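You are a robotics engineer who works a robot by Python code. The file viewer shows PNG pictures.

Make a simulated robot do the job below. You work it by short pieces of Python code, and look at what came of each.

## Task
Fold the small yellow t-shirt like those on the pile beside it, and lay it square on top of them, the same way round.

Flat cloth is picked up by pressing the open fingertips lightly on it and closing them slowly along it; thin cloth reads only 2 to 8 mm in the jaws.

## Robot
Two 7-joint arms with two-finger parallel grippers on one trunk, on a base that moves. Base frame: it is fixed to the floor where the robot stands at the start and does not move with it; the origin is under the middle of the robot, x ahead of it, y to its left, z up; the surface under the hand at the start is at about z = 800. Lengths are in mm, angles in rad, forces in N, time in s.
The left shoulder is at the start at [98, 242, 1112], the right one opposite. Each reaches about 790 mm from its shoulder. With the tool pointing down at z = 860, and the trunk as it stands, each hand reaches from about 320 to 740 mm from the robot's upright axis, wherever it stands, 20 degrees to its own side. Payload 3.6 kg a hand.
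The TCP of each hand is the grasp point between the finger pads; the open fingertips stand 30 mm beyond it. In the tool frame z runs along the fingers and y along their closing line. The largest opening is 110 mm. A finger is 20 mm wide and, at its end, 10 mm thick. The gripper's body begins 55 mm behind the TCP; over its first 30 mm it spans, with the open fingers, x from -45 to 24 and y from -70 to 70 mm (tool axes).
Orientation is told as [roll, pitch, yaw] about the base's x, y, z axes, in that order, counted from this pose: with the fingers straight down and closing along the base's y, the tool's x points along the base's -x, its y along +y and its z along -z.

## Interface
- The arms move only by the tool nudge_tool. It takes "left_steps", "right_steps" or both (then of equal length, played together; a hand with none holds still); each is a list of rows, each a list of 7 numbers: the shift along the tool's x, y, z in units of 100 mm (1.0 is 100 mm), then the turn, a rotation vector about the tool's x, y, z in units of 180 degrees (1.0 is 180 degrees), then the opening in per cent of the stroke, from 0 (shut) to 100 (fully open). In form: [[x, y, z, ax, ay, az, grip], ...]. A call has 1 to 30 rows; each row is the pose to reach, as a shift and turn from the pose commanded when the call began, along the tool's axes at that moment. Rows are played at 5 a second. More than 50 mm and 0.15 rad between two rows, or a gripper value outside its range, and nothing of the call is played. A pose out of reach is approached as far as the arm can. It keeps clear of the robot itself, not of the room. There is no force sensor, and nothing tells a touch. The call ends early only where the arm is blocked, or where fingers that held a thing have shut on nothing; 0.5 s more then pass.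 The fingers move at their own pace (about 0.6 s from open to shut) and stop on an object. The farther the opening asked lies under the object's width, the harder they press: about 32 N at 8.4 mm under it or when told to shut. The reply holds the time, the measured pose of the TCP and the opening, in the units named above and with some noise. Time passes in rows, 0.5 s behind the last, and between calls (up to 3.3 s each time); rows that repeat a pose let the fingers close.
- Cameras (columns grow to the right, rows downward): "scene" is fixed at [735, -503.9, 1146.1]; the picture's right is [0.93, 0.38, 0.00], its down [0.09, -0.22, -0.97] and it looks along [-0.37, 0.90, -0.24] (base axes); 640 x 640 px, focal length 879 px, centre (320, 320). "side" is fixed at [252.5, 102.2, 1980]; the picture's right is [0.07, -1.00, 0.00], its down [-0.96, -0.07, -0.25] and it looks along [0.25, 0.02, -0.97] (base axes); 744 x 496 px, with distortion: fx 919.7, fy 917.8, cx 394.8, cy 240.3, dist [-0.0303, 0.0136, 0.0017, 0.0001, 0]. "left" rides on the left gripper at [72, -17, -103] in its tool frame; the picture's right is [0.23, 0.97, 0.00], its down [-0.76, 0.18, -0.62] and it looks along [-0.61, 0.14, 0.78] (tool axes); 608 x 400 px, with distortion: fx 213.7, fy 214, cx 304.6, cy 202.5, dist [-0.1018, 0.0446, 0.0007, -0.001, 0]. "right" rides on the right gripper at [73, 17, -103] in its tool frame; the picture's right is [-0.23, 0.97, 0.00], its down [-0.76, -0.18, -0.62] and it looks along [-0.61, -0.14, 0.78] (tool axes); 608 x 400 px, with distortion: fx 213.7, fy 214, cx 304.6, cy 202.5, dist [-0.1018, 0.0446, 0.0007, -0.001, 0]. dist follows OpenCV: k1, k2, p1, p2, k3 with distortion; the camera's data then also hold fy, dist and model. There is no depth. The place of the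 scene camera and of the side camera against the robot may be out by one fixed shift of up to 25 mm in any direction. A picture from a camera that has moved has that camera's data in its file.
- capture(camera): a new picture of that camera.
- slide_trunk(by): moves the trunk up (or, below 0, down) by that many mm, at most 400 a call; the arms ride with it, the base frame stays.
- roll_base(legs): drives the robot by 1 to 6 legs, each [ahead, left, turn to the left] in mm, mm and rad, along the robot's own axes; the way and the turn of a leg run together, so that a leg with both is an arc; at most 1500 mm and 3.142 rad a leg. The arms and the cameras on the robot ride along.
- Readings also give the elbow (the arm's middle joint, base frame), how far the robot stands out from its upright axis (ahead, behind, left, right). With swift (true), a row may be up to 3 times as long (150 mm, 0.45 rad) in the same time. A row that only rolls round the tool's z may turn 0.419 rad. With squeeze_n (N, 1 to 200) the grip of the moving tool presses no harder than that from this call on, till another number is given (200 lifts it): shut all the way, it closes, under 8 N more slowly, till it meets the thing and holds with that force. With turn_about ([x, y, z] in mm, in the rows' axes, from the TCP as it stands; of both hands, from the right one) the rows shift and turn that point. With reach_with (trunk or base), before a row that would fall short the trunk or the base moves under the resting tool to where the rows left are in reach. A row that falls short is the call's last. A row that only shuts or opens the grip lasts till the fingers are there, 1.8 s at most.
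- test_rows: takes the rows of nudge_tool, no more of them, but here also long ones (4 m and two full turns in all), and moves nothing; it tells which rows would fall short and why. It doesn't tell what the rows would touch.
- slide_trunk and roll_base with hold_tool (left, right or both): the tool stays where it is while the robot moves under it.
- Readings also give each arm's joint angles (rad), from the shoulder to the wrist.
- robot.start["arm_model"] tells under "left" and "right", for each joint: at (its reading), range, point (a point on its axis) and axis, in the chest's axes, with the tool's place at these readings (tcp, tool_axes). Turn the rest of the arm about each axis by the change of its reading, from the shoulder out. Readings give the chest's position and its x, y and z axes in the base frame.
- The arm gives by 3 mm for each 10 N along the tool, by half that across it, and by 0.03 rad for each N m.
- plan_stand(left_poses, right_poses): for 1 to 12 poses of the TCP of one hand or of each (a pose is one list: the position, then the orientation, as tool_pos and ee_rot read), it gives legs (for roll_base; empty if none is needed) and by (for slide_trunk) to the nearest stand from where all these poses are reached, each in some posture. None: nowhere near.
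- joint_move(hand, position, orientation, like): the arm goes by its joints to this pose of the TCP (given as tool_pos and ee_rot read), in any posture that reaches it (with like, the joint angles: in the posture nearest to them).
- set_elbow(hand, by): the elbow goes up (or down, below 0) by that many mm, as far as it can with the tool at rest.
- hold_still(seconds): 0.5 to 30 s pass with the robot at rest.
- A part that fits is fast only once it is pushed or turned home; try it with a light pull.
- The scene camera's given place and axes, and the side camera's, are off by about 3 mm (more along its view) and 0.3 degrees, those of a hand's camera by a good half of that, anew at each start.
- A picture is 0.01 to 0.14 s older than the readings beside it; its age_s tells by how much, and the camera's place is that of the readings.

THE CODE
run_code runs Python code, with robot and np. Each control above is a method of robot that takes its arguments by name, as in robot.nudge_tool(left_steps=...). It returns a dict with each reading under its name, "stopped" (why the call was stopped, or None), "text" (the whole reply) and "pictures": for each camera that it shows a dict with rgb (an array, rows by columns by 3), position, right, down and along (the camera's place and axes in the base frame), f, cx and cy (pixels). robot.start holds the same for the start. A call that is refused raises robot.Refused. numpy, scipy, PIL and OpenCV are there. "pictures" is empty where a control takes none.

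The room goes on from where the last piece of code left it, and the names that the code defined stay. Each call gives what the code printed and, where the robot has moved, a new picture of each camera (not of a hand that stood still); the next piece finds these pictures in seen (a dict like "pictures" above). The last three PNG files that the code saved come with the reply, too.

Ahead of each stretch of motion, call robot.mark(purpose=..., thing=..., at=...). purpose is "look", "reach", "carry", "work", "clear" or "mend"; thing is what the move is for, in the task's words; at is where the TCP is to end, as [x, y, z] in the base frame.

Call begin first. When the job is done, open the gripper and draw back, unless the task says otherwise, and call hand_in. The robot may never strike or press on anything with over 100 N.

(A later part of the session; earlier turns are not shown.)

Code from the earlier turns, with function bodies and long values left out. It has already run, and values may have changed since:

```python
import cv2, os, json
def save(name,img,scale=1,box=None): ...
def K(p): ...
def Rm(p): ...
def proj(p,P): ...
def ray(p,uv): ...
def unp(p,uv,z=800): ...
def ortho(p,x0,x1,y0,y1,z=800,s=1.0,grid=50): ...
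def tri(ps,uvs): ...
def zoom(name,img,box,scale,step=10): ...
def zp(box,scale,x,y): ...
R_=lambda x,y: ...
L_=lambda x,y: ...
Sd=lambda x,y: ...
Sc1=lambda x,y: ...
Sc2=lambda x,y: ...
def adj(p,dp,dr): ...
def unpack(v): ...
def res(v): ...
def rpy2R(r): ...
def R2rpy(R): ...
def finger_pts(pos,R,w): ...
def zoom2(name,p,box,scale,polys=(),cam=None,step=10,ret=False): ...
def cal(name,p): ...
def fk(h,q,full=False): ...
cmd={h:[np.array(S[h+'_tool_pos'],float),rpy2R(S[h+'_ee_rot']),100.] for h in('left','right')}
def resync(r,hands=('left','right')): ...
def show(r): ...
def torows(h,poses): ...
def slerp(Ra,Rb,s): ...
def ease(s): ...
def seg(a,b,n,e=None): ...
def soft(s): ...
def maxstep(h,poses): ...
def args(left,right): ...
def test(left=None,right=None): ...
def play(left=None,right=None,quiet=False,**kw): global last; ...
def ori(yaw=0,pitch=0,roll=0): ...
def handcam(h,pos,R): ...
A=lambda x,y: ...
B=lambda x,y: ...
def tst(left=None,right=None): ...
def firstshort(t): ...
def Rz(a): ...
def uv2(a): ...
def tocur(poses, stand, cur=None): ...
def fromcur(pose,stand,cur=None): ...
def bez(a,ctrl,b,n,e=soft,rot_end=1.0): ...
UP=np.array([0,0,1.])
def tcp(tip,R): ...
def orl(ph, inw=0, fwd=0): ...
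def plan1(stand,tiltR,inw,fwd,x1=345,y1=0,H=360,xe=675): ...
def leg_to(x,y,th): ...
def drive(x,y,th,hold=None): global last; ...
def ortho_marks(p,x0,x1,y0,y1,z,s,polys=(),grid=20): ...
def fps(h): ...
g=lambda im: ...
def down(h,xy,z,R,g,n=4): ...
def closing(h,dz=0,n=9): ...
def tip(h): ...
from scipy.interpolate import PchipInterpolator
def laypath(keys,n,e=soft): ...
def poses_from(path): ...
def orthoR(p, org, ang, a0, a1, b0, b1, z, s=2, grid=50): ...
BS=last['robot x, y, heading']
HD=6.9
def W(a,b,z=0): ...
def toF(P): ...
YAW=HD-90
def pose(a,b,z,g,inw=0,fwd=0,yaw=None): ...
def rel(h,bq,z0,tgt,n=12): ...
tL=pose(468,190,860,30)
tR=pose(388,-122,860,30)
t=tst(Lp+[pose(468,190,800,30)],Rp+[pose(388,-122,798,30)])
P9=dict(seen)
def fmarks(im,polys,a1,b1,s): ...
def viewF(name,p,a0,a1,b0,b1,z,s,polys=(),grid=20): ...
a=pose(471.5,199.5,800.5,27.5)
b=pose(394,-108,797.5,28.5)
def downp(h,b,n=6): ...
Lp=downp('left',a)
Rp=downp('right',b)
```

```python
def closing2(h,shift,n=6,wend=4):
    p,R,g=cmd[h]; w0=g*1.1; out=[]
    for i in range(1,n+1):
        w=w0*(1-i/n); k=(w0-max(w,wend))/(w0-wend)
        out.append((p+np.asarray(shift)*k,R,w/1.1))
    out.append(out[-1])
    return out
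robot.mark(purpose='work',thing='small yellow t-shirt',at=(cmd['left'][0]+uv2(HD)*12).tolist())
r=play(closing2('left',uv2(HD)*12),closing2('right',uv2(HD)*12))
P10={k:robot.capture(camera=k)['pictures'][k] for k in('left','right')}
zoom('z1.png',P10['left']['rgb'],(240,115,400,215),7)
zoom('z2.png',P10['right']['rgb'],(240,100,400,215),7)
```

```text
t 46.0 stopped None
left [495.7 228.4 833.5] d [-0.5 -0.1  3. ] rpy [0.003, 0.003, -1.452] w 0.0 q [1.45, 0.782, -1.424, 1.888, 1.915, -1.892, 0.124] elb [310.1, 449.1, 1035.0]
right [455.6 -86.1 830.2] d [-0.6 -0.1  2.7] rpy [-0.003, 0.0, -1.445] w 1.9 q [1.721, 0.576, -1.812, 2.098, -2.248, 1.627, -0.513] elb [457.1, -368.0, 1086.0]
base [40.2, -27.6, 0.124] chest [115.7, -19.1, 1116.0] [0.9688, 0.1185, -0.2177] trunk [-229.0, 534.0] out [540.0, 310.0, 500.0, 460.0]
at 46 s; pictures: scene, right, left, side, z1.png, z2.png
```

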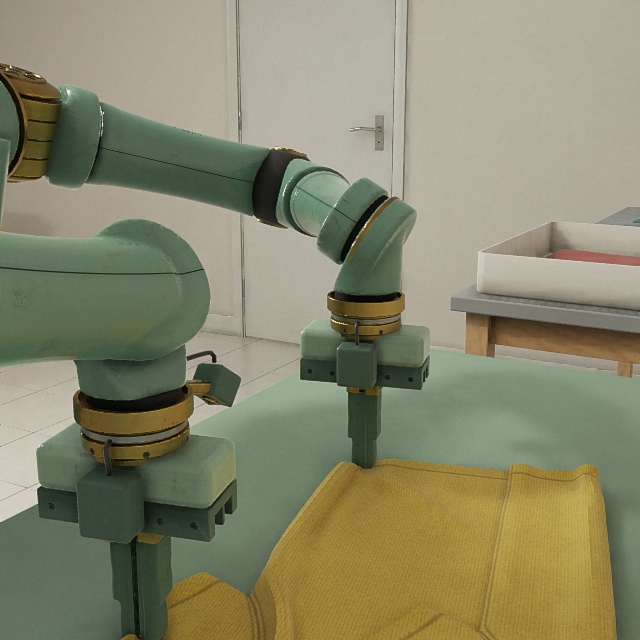

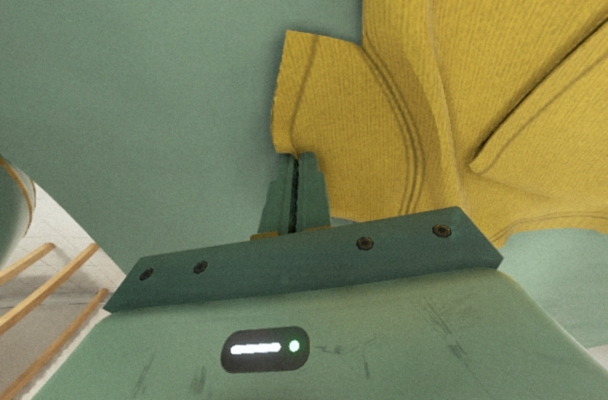

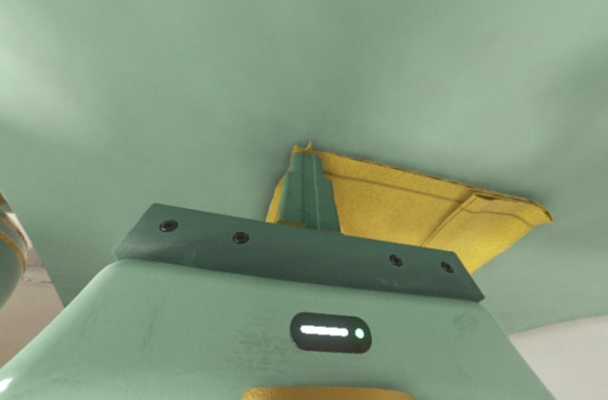

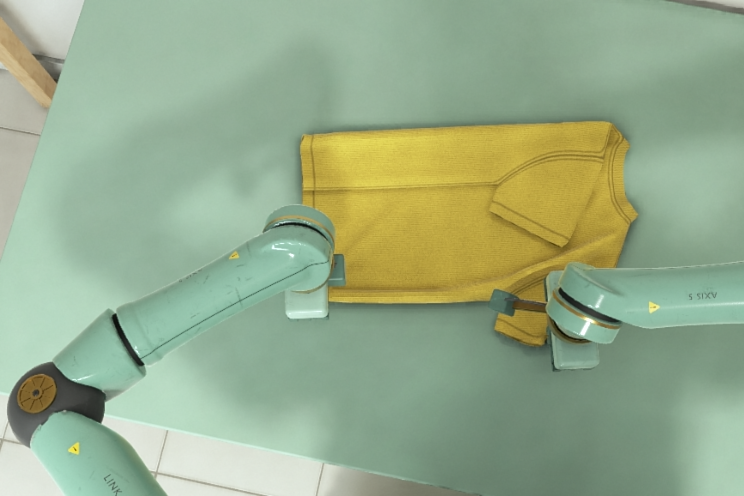

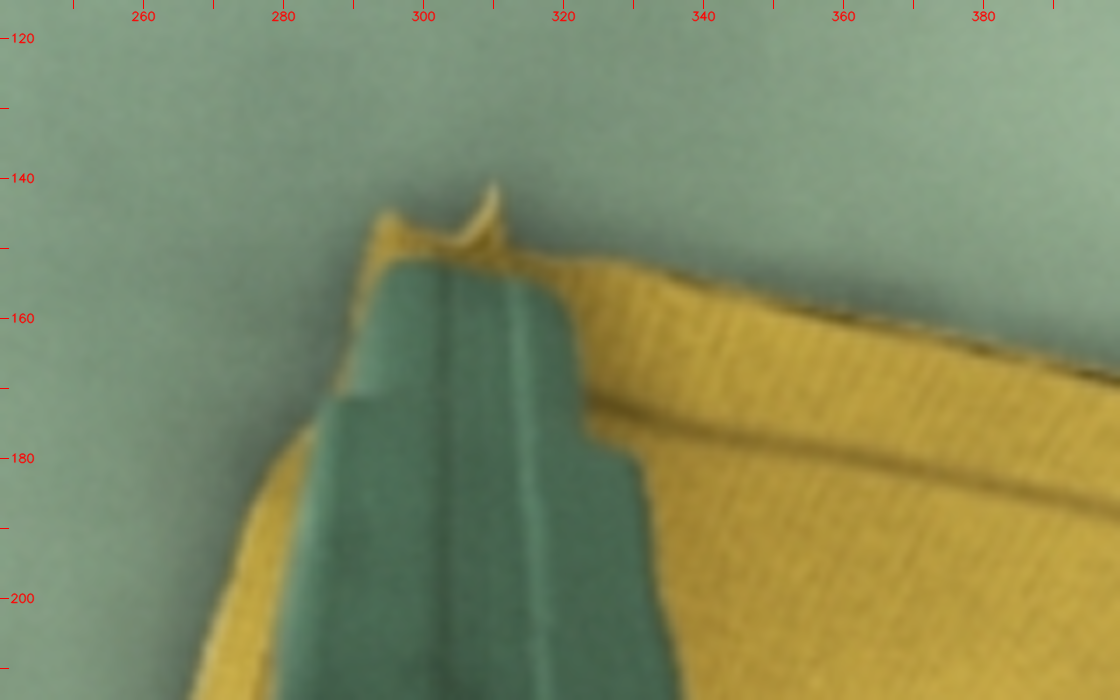

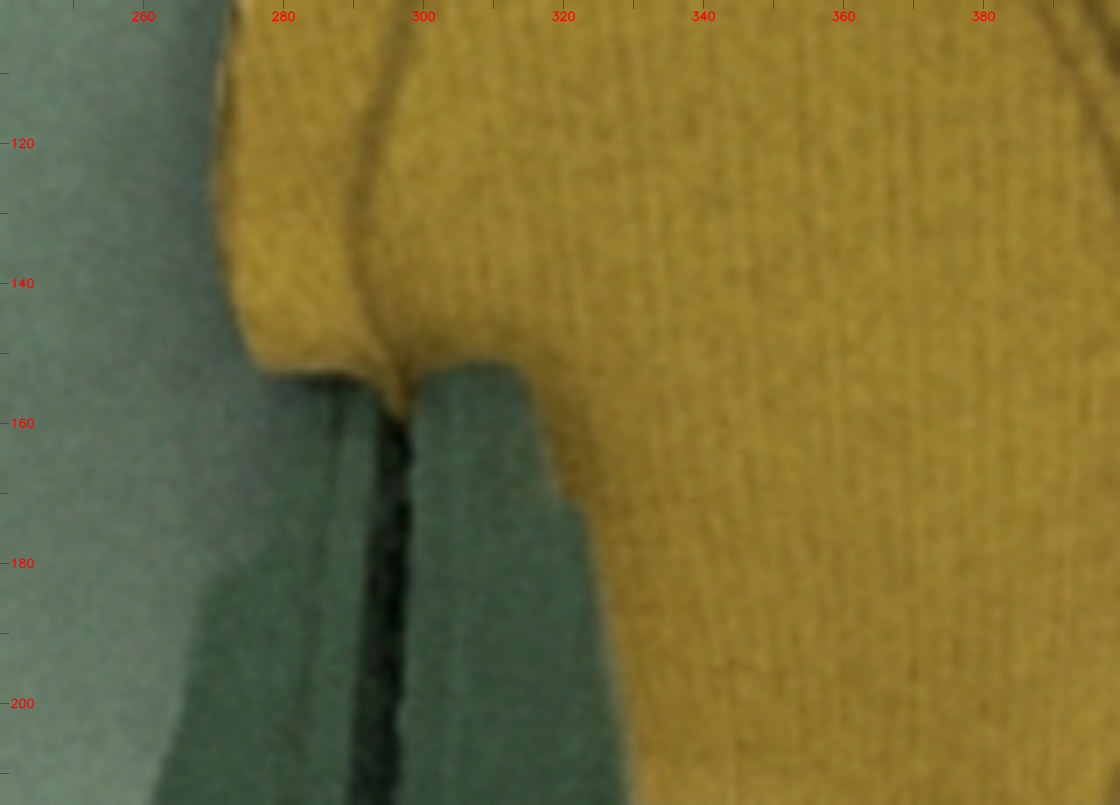

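```python
Lp=[pose(479.5,199.5,801.5,11),pose(475.5,199.5,801.5,19),pose(471.5,199.5,802,27.5),pose(471.5,199.5,811,27.5),pose(476,199.5,813,41),pose(478,199.5,811,41),pose(478,199.5,804,41),pose(478,199.5,801,41)]
robot.mark(purpose='mend',thing='small yellow t-shirt',at=Lp[-1][0].tolist())
r=play(Lp,None)
p=robot.capture(camera='left')['pictures']['left']
zoom('z1.png',p['rgb'],(240,115,400,215),7)
viewF('z2.png',p,420,560,140,240,803,7,fps('left'))
```

```text
t 47.8 stopped None
left [490.9 228.  833.3] d [0.1 0.1 2.3] rpy [0.002, 0.002, -1.447] w 44.5 q [1.45, 0.792, -1.428, 1.909, 1.915, -1.887, 0.138] elb [307.0, 451.0, 1035.9]
right [455.9 -86.  830.2] d [-0.3  0.   2.7] rpy [-0.003, -0.002, -1.443] w 1.9 q [1.723, 0.576, -1.813, 2.098, -2.248, 1.627, -0.513] elb [455.9, -368.0, 1085.9]
base [40.2, -27.6, 0.124] chest [115.9, -18.9, 1116.1] [0.9687, 0.1185, -0.2179] trunk [-229.0, 534.0] out [540.0, 310.0, 510.0, 460.0]
at 48 s; pictures: scene, left, side, z1.png, z2.png
```

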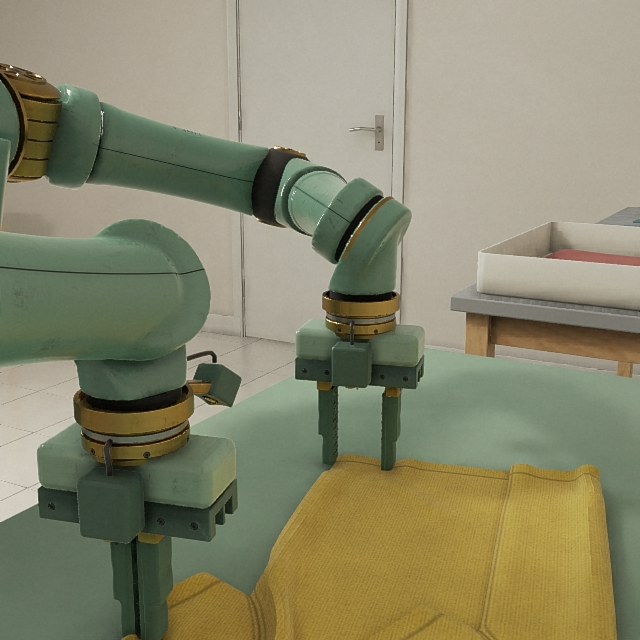

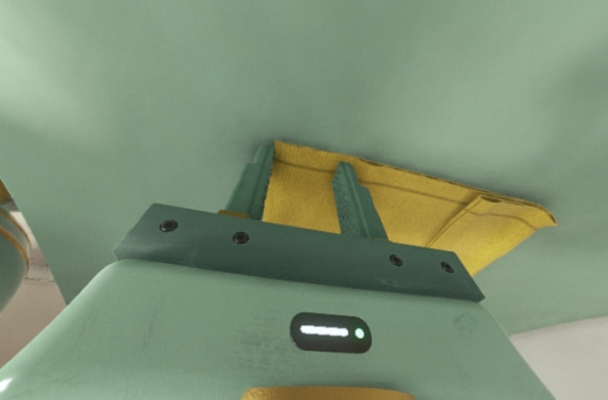

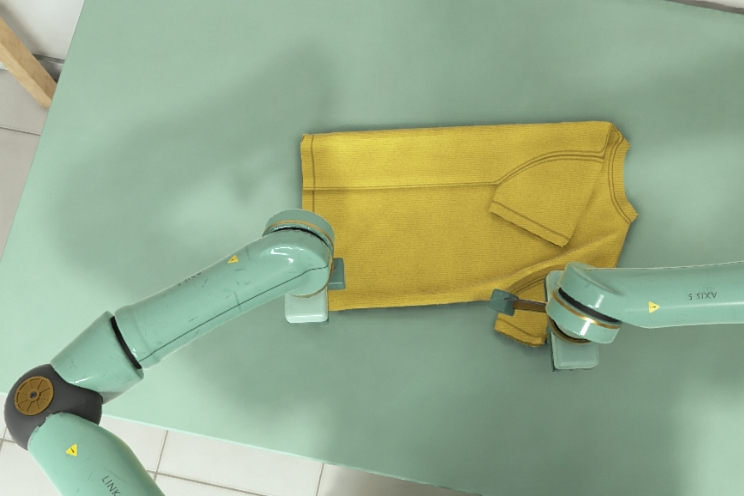

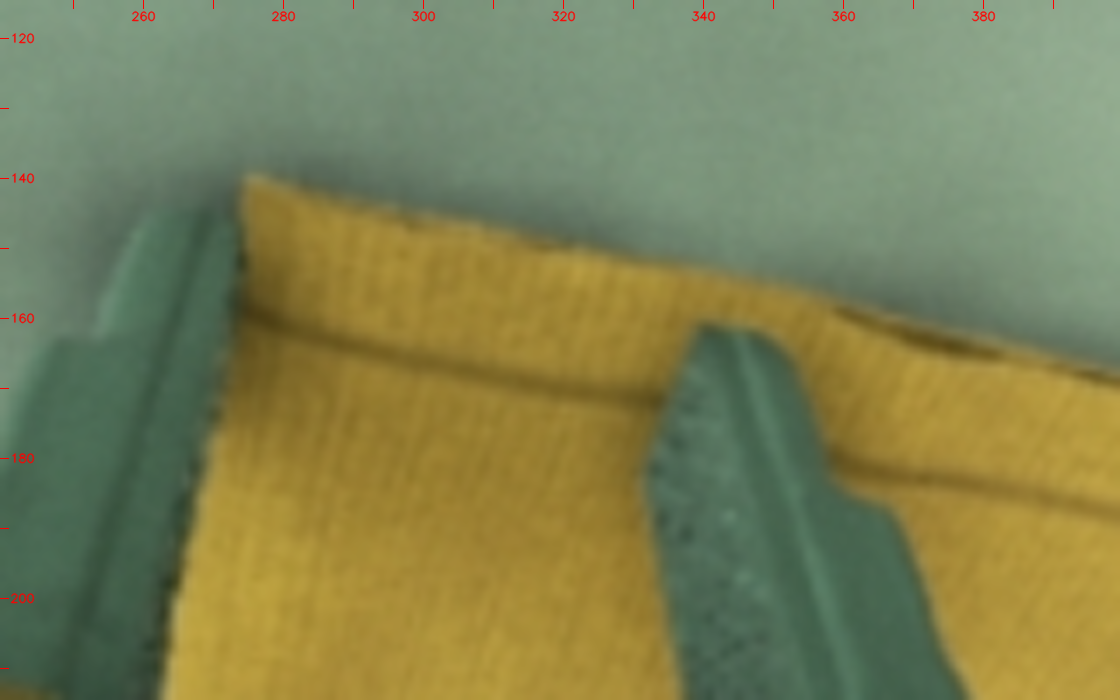

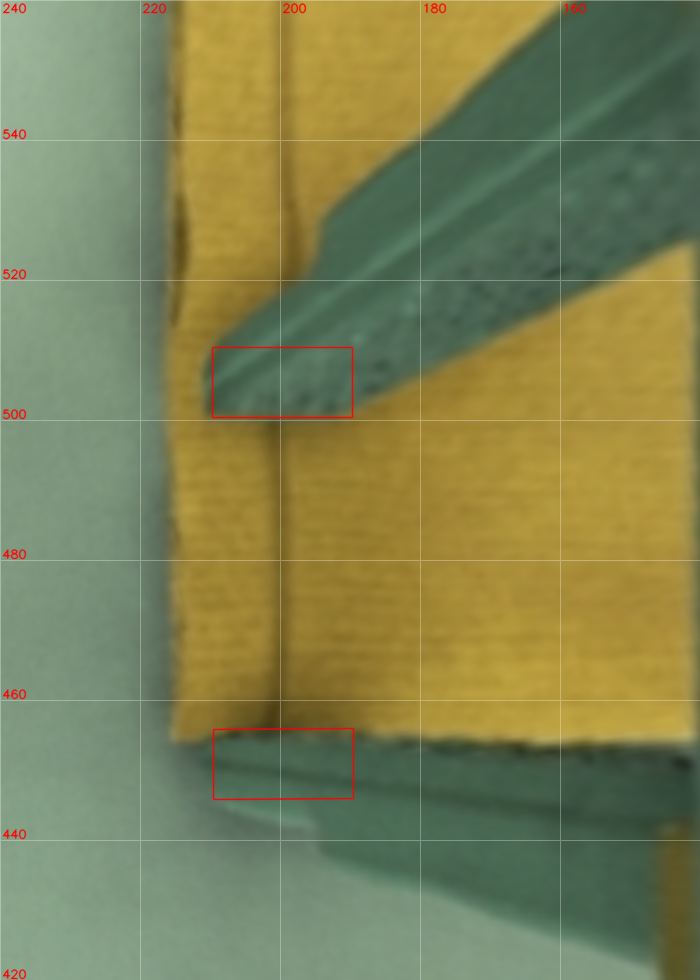

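```python
robot.mark(purpose='mend',thing='small yellow t-shirt',at=(cmd['left'][0]+uv2(HD)*16).tolist())
r=play(closing2('left',uv2(HD)*16,n=10),None)
p=robot.capture(camera='left')['pictures']['left']
zoom('z1.png',p['rgb'],(240,115,400,215),7)
```

```text
t 50.9 stopped None
left [506.2 230.1 833.4] d [-0.5  0.3  2.4] rpy [0.0, 0.0, -1.445] w 4.1 q [1.456, 0.764, -1.417, 1.841, 1.922, -1.888, 0.096] elb [313.1, 446.0, 1035.0]
right [455.9 -86.  830.2] d [-0.3  0.   2.7] rpy [-0.002, -0.002, -1.445] w 1.9 q [1.723, 0.576, -1.813, 2.098, -2.248, 1.627, -0.513] elb [456.9, -367.9, 1086.0]
base [40.2, -27.6, 0.124] chest [115.9, -19.0, 1116.0] [0.9687, 0.1185, -0.2179] trunk [-229.0, 534.0] out [550.0, 310.0, 500.0, 460.0]
at 51 s; pictures: scene, left, side, z1.png
```

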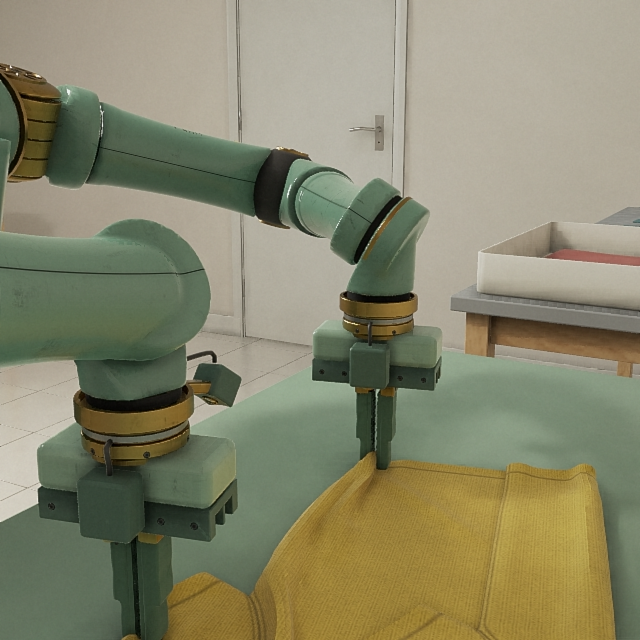

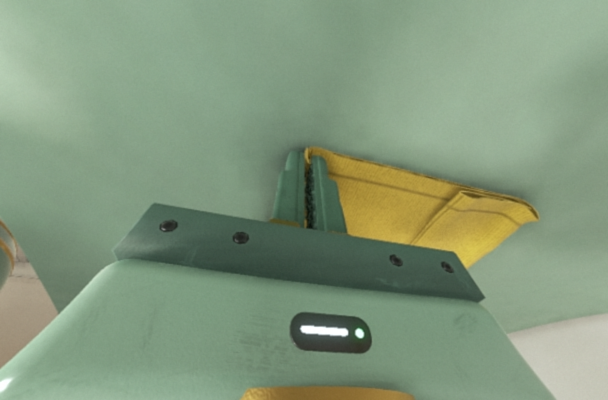

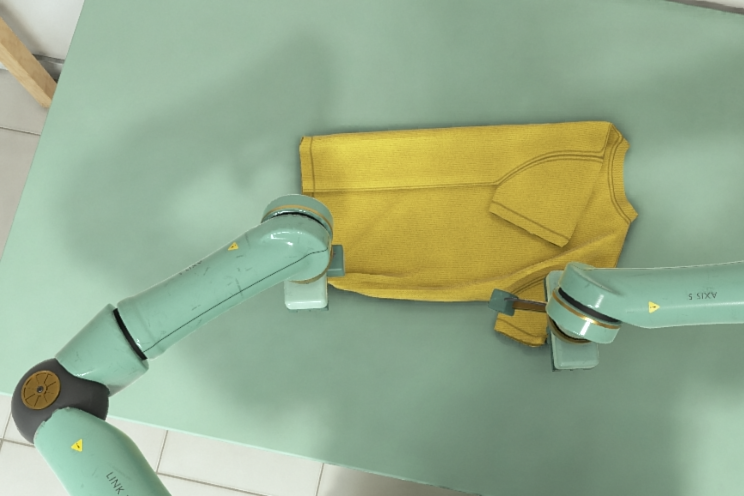

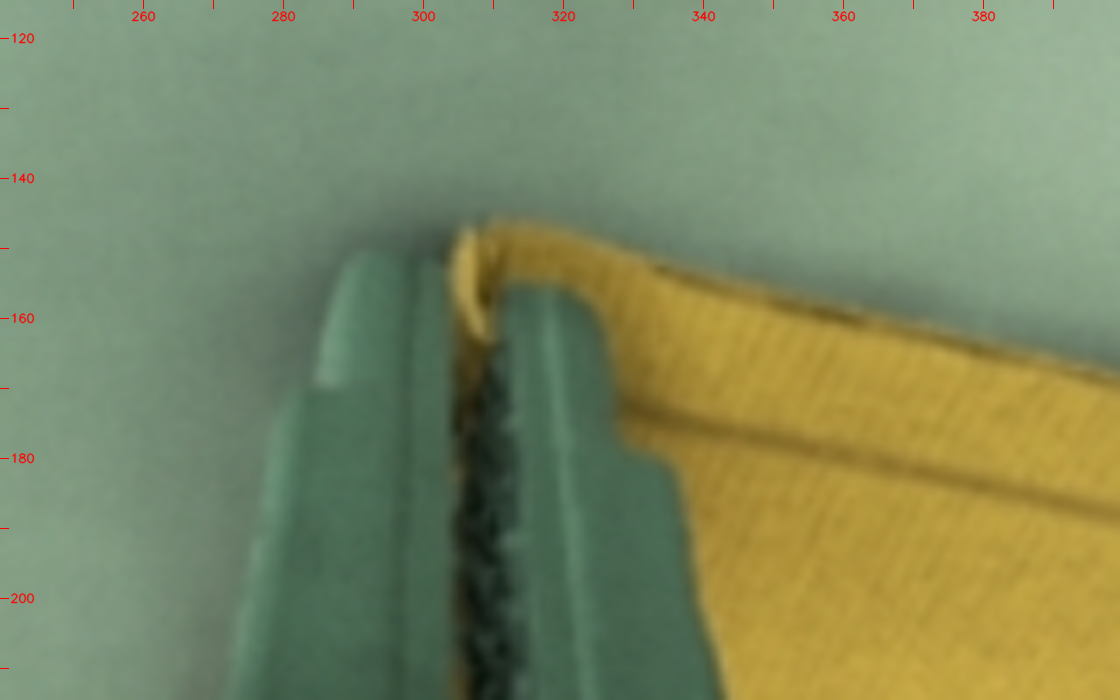

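```python
P11=dict(seen)
viewF('z1.png',cal('side',P11['side']),340,730,-260,240,806,2.6,grid=50)
print(toF(tip('left')),toF(tip('right')))
```

```text
[494.  199.5 801. ] [ 406.  -108.   797.5]
at 51 s; pictures: z1.png
```

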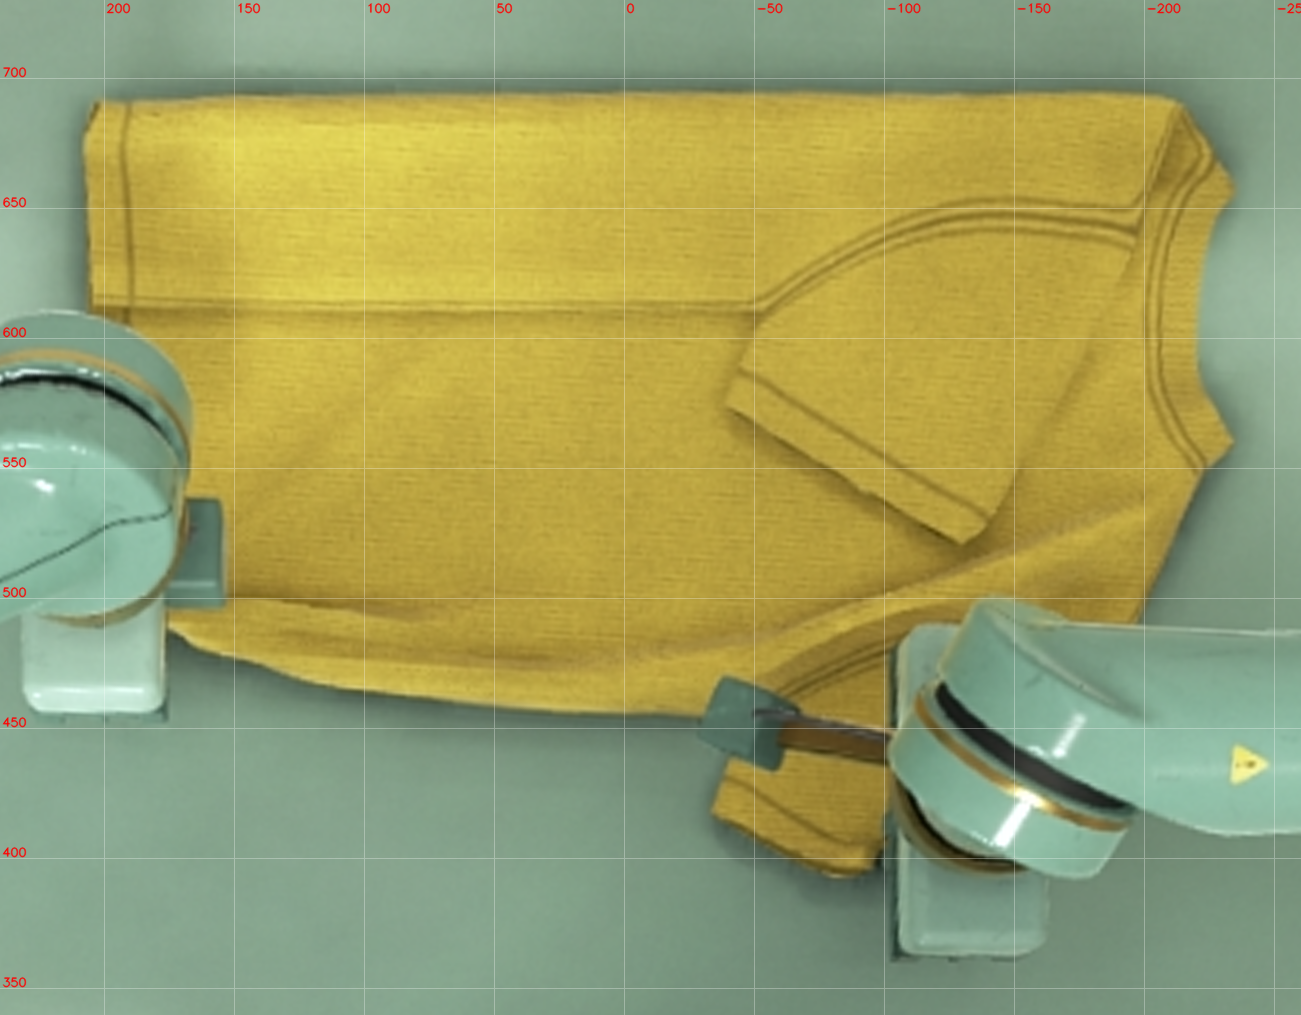

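```python
n=16; Lp=[];Rp=[]
for i in range(1,n+1):
    s=soft(i/n); th=np.pi*s
    Lp.append(pose(517-23*np.cos(th),199.5,803+11*s+24*np.sin(th),0,0,-28*ease(s)))
    Rp.append(pose(518-112*np.cos(th),-108-10*ease(s),800+22*s+104*np.sin(th),0,0,-8*ease(s)))
print(maxstep('left',Lp),maxstep('right',Rp))
t=tst(Lp,Rp); print(t)
if t.startswith('every'):
    robot.mark(purpose='work',thing='small yellow t-shirt',at=Rp[-1][0].tolist())
    r=play(Lp,Rp)
```

```text
(np.float64(7.3), 0.057) (np.float64(28.0), 0.016)
every row is in reach
t 54.6 stopped None
left [566.3 237.  840.1] d [-0.  -0.  -0.4] rpy [-0.489, 0.005, -1.447] w 4.0 q [1.595, 0.387, -1.552, 0.969, 2.574, -2.316, -0.11] elb [387.0, 349.1, 1054.1]
right [684.5 -68.7 852.7] d [ 0.5 -0.1  1. ] rpy [-0.136, -0.002, -1.445] w 1.9 q [1.761, 0.124, -1.841, 0.731, -1.866, 1.785, -1.548] elb [475.9, -229.0, 1095.0]
base [40.2, -27.6, 0.124] chest [116.8, -18.8, 1116.1] [0.9685, 0.1184, -0.2189] trunk [-229.0, 534.0] out [710.0, 310.0, 400.0, 330.0]
at 55 s; pictures: scene, right, left, side
```

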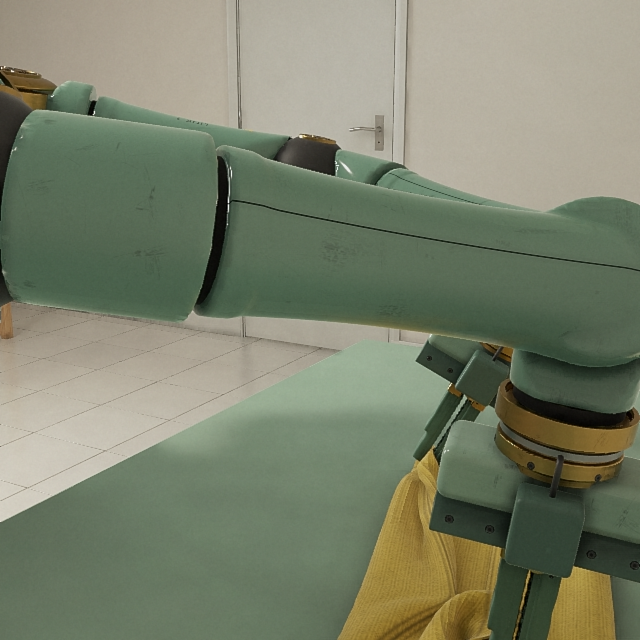

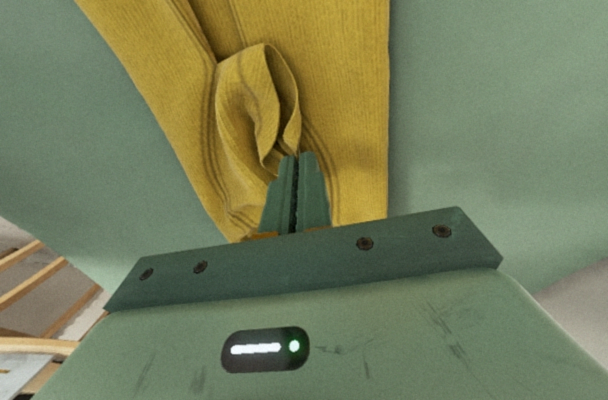

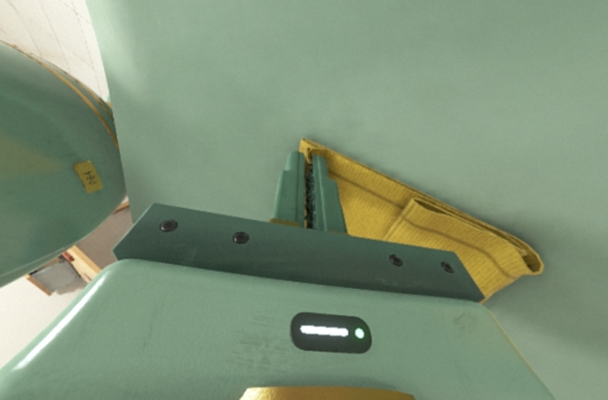

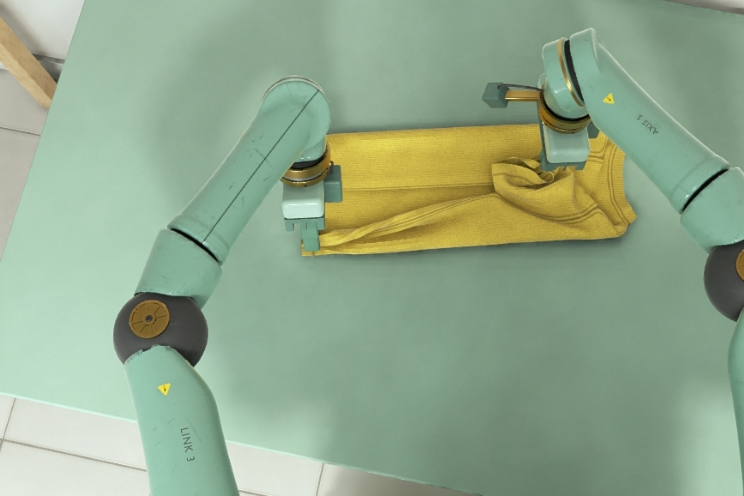

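```python
P12=dict(seen)
viewF('z1.png',cal('side',P12['side']),480,730,-260,240,808,2.6,grid=50)
zoom('z2.png',P12['right']['rgb'],(150,0,400,250),4)
zoom('z3.png',P12['left']['rgb'],(260,120,560,310),4)
```

```text
at 55 s; pictures: z1.png, z2.png, z3.png
```

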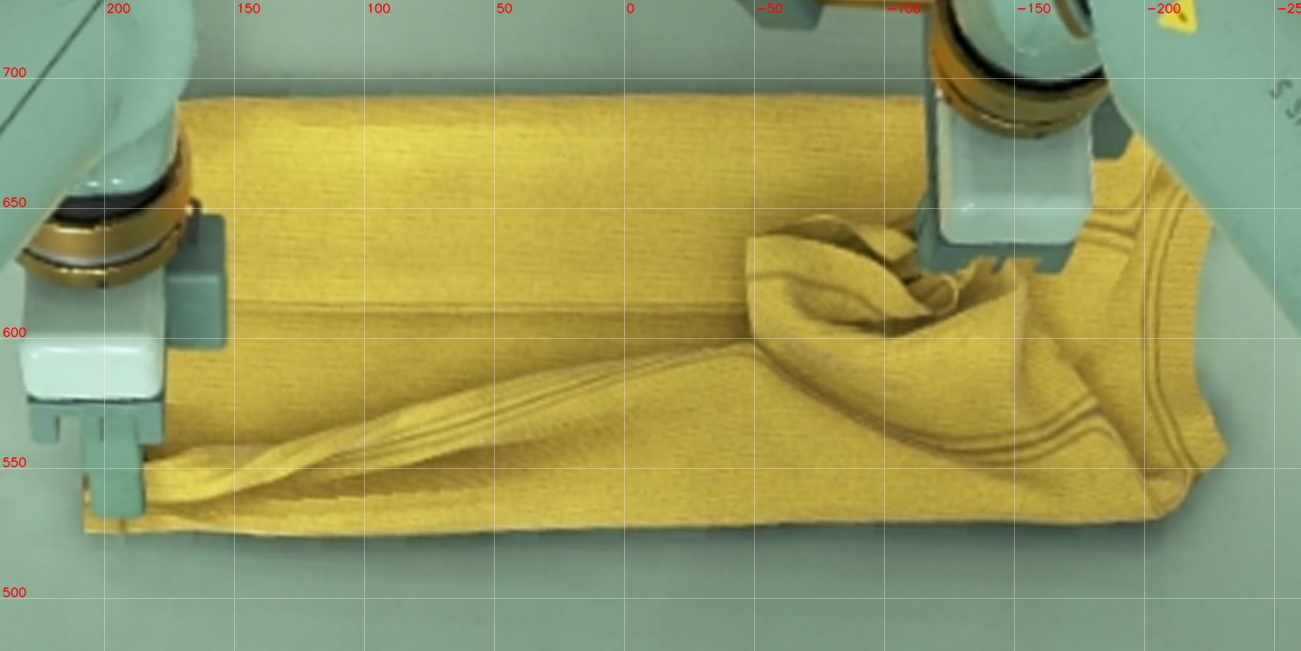

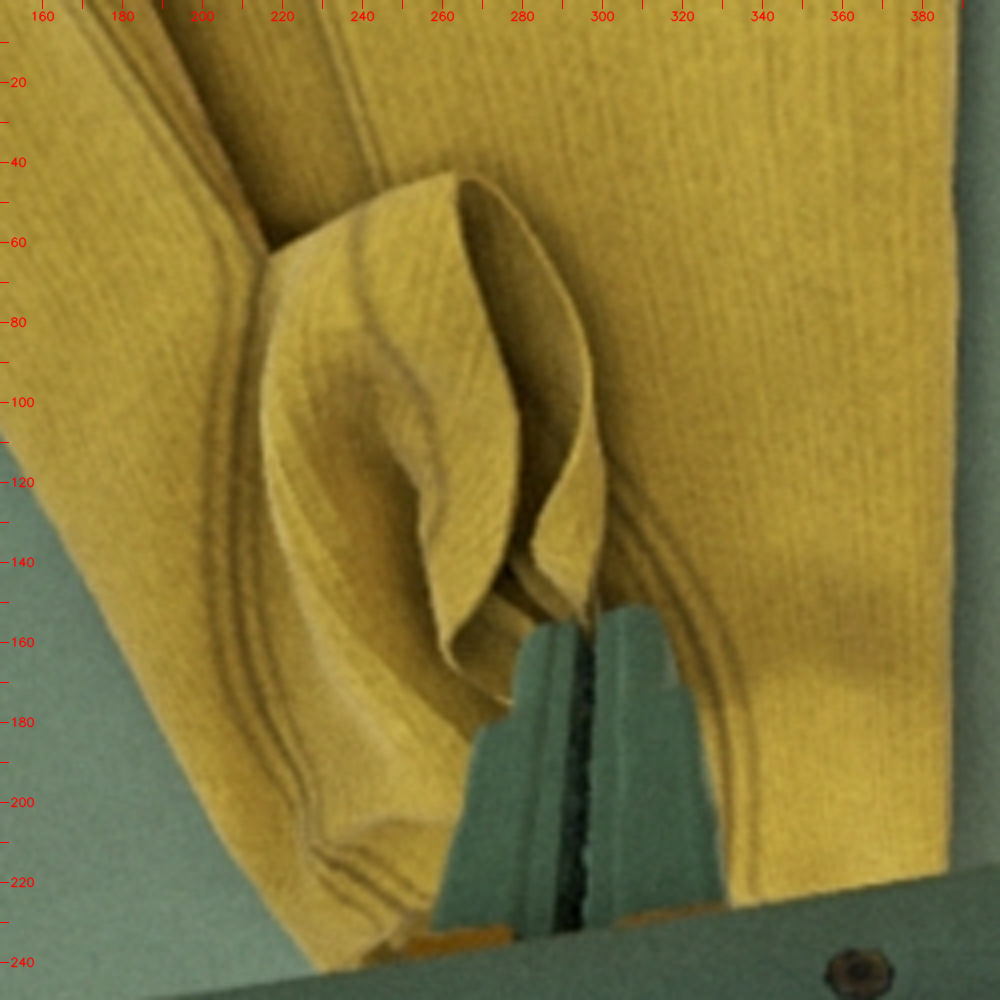

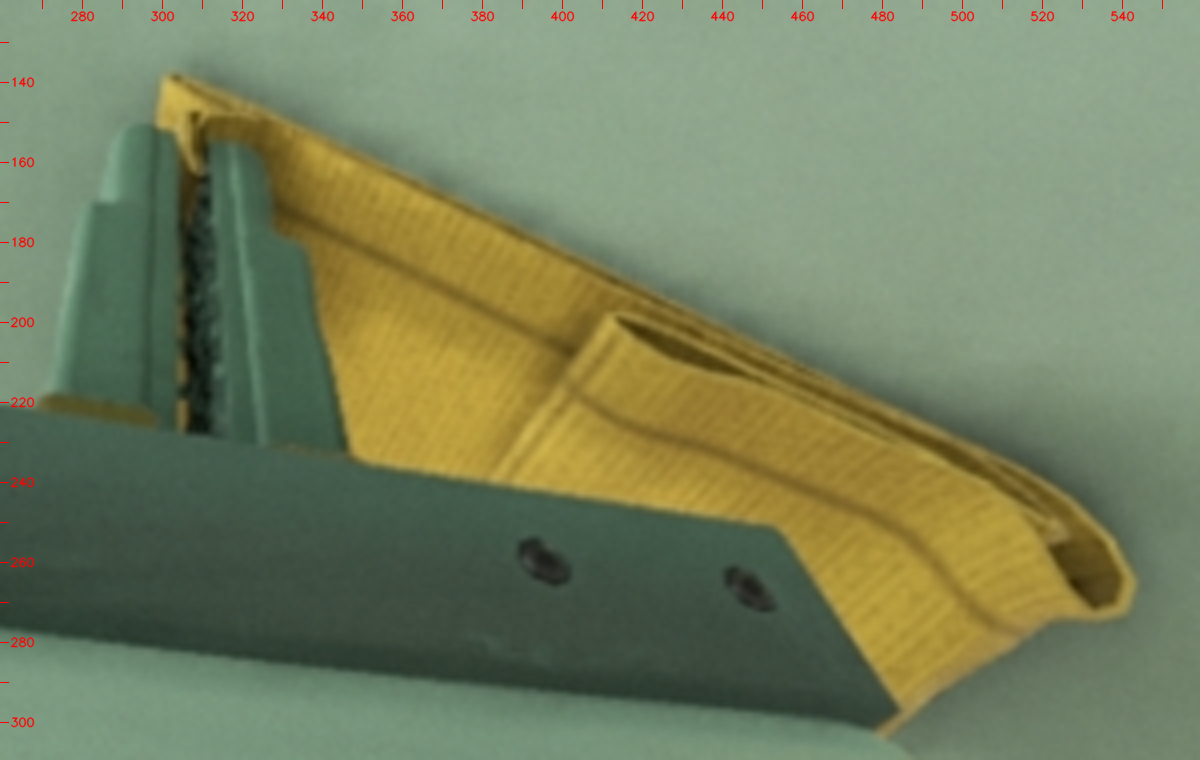

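```python
def spl(keys,n):
    keys=np.array(keys,float); f=PchipInterpolator(np.linspace(0,1,len(keys)),keys); return [f(i/n) for i in range(1,n+1)]
n=18
kL=[(540,814,-28),(529,823,-22),(510,824,-14),(499,815,-8),(509,821,-14),(521,820,-24),(529,815,-30)]
kR=[(630,822,-8),(585,878,-6),(520,896,-2),(476,876,0),(520,886,-4),(574,868,-9),(608,826,-14)]
Lp=[pose(x,199.5,z,0,0,f) for x,z,f in spl(kL,n)]; Rp=[pose(x,-118-3*(i+1)/n,z,0,0,f) for i,(x,z,f) in enumerate(spl(kR,n))]
print(maxstep('left',Lp),maxstep('right',Rp))
t=tst(Lp,Rp); print(t)
if t.startswith('every'):
    robot.mark(purpose='mend',thing='small yellow t-shirt',at=Rp[-1][0].tolist())
    r=play(Lp,Rp)
    P13={k:robot.capture(camera=k)['pictures'][k] for k in('side','right')}
    viewF('z1.png',cal('side',P13['side']),480,730,-260,240,808,2.6,grid=50)
```

```text
(np.float64(8.5), 0.065) (np.float64(27.1), 0.03)
every row is in reach
t 58.8 stopped None
left [556.6 236.3 841.2] d [0.3 0.5 0.2] rpy [-0.525, 0.002, -1.449] w 4.0 q [1.606, 0.403, -1.581, 1.0, 2.632, -2.33, -0.086] elb [385.8, 354.0, 1056.1]
right [666.2 -74.2 855.3] d [ 0.7 -0.4  0.2] rpy [-0.241, -0.005, -1.449] w 1.9 q [1.772, 0.127, -1.871, 0.735, -1.834, 1.894, -1.606] elb [477.1, -230.0, 1096.1]
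base [40.2, -27.6, 0.124] chest [117.2, -18.6, 1115.1] [0.9684, 0.1184, -0.2197] trunk [-229.0, 534.0] out [710.0, 310.0, 400.0, 330.0]
at 59 s; pictures: scene, right, left, side, z1.png
```

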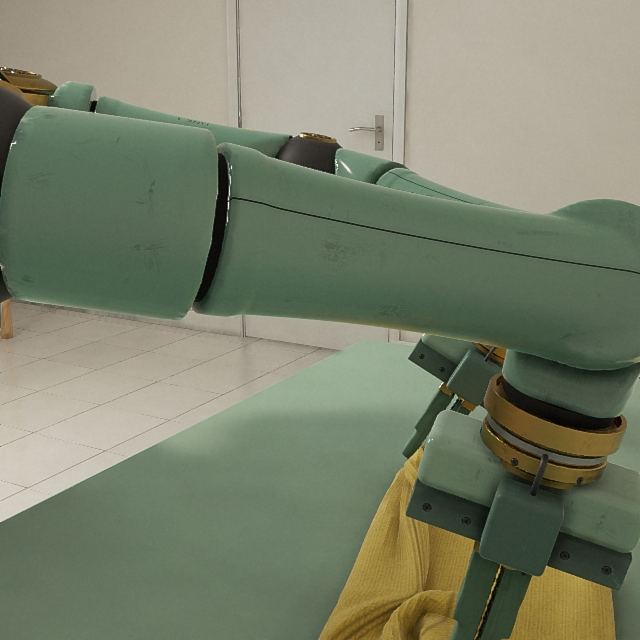

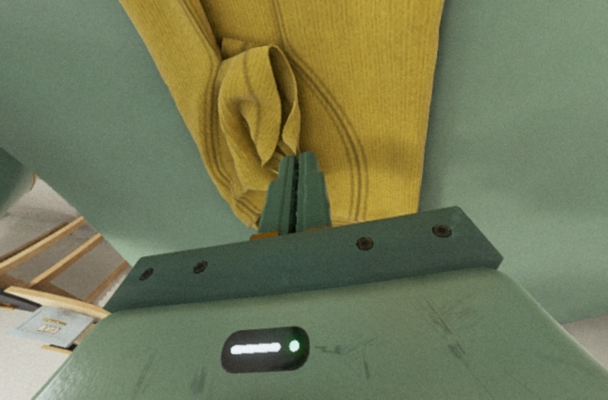

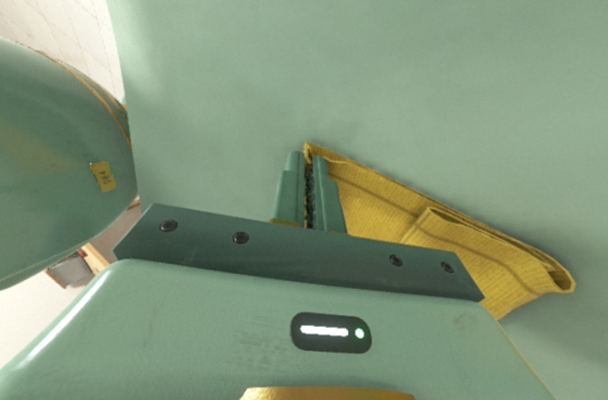

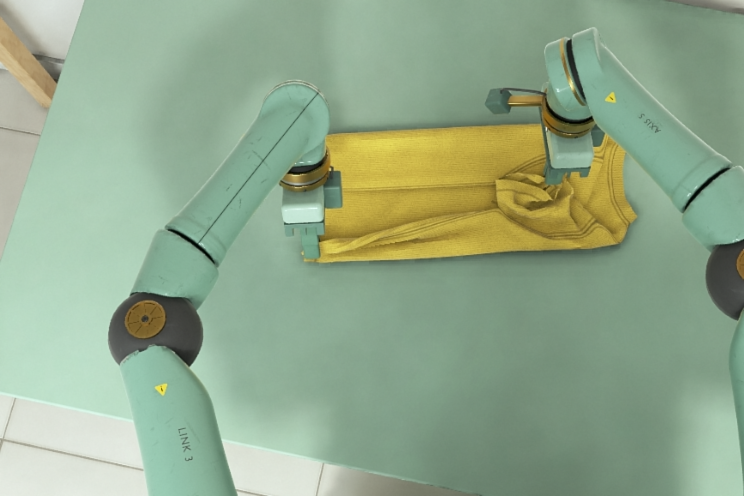

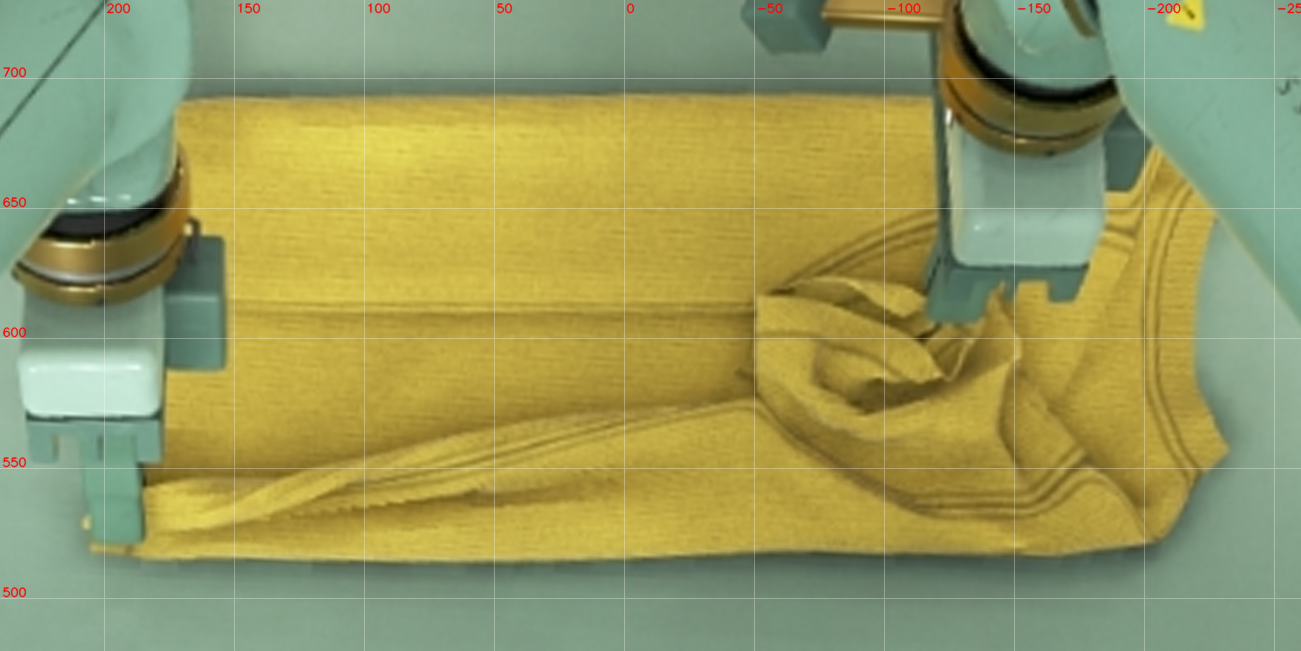

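```python
Lp=[pose(x,199.5,z,g,0,f) for x,z,g,f in [(530,818,12,-27),(532,820,22,-20),(542,820,24,-12),(556,820,24,-5),(572,822,24,0),(586,836,24,0),(592,862,24,0),(594,885,24,0)]]
Rp=[pose(x,-121,z,g,0,f) for x,z,g,f in [(609,828,12,-12),(612,829,22,-8),(622,829,24,-4),(638,829,24,0),(656,830,24,2),(670,842,24,4),(676,866,24,4),(678,888,24,4)]]
print(maxstep('left',Lp),maxstep('right',Rp))
t=tst(Lp,Rp); print(t)
if t.startswith('every'):
    robot.mark(purpose='clear',thing='small yellow t-shirt',at=Rp[-1][0].tolist())
    r=play(Lp,Rp)
    P14={k:robot.capture(camera=k)['pictures'][k] for k in('side','right','left')}
    viewF('z1.png',cal('side',P14['side']),480,730,-260,240,808,2.6,grid=50)
    zoom('z2.png',P14['right']['rgb'],(120,0,400,230),4)
    zoom('z3.png',P14['left']['rgb'],(200,80,450,250),5)
```

```text
(np.float64(26.7), 0.14) (np.float64(24.7), 0.07)
every row is in reach
t 62.0 stopped None
left [605.7 242.6 914.7] d [-0.2  0.8 -0.3] rpy [-0.007, 0.0, -1.447] w 26.0 q [1.674, 0.567, -1.396, 1.379, 2.143, -2.046, -0.084] elb [364.0, 398.9, 1082.9]
right [726.3 -66.5 918.6] d [0.6 0.  0.7] rpy [0.071, -0.005, -1.451] w 26.9 q [1.876, 0.145, -1.812, 0.764, -1.909, 1.7, -1.484] elb [477.0, -235.0, 1130.0]
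base [40.2, -27.6, 0.124] chest [117.3, -18.5, 1115.1] [0.9683, 0.1184, -0.2198] trunk [-229.0, 534.0] out [730.0, 310.0, 450.0, 330.0]
at 62 s; pictures: scene, right, left, side, z1.png, z2.png, z3.png
```

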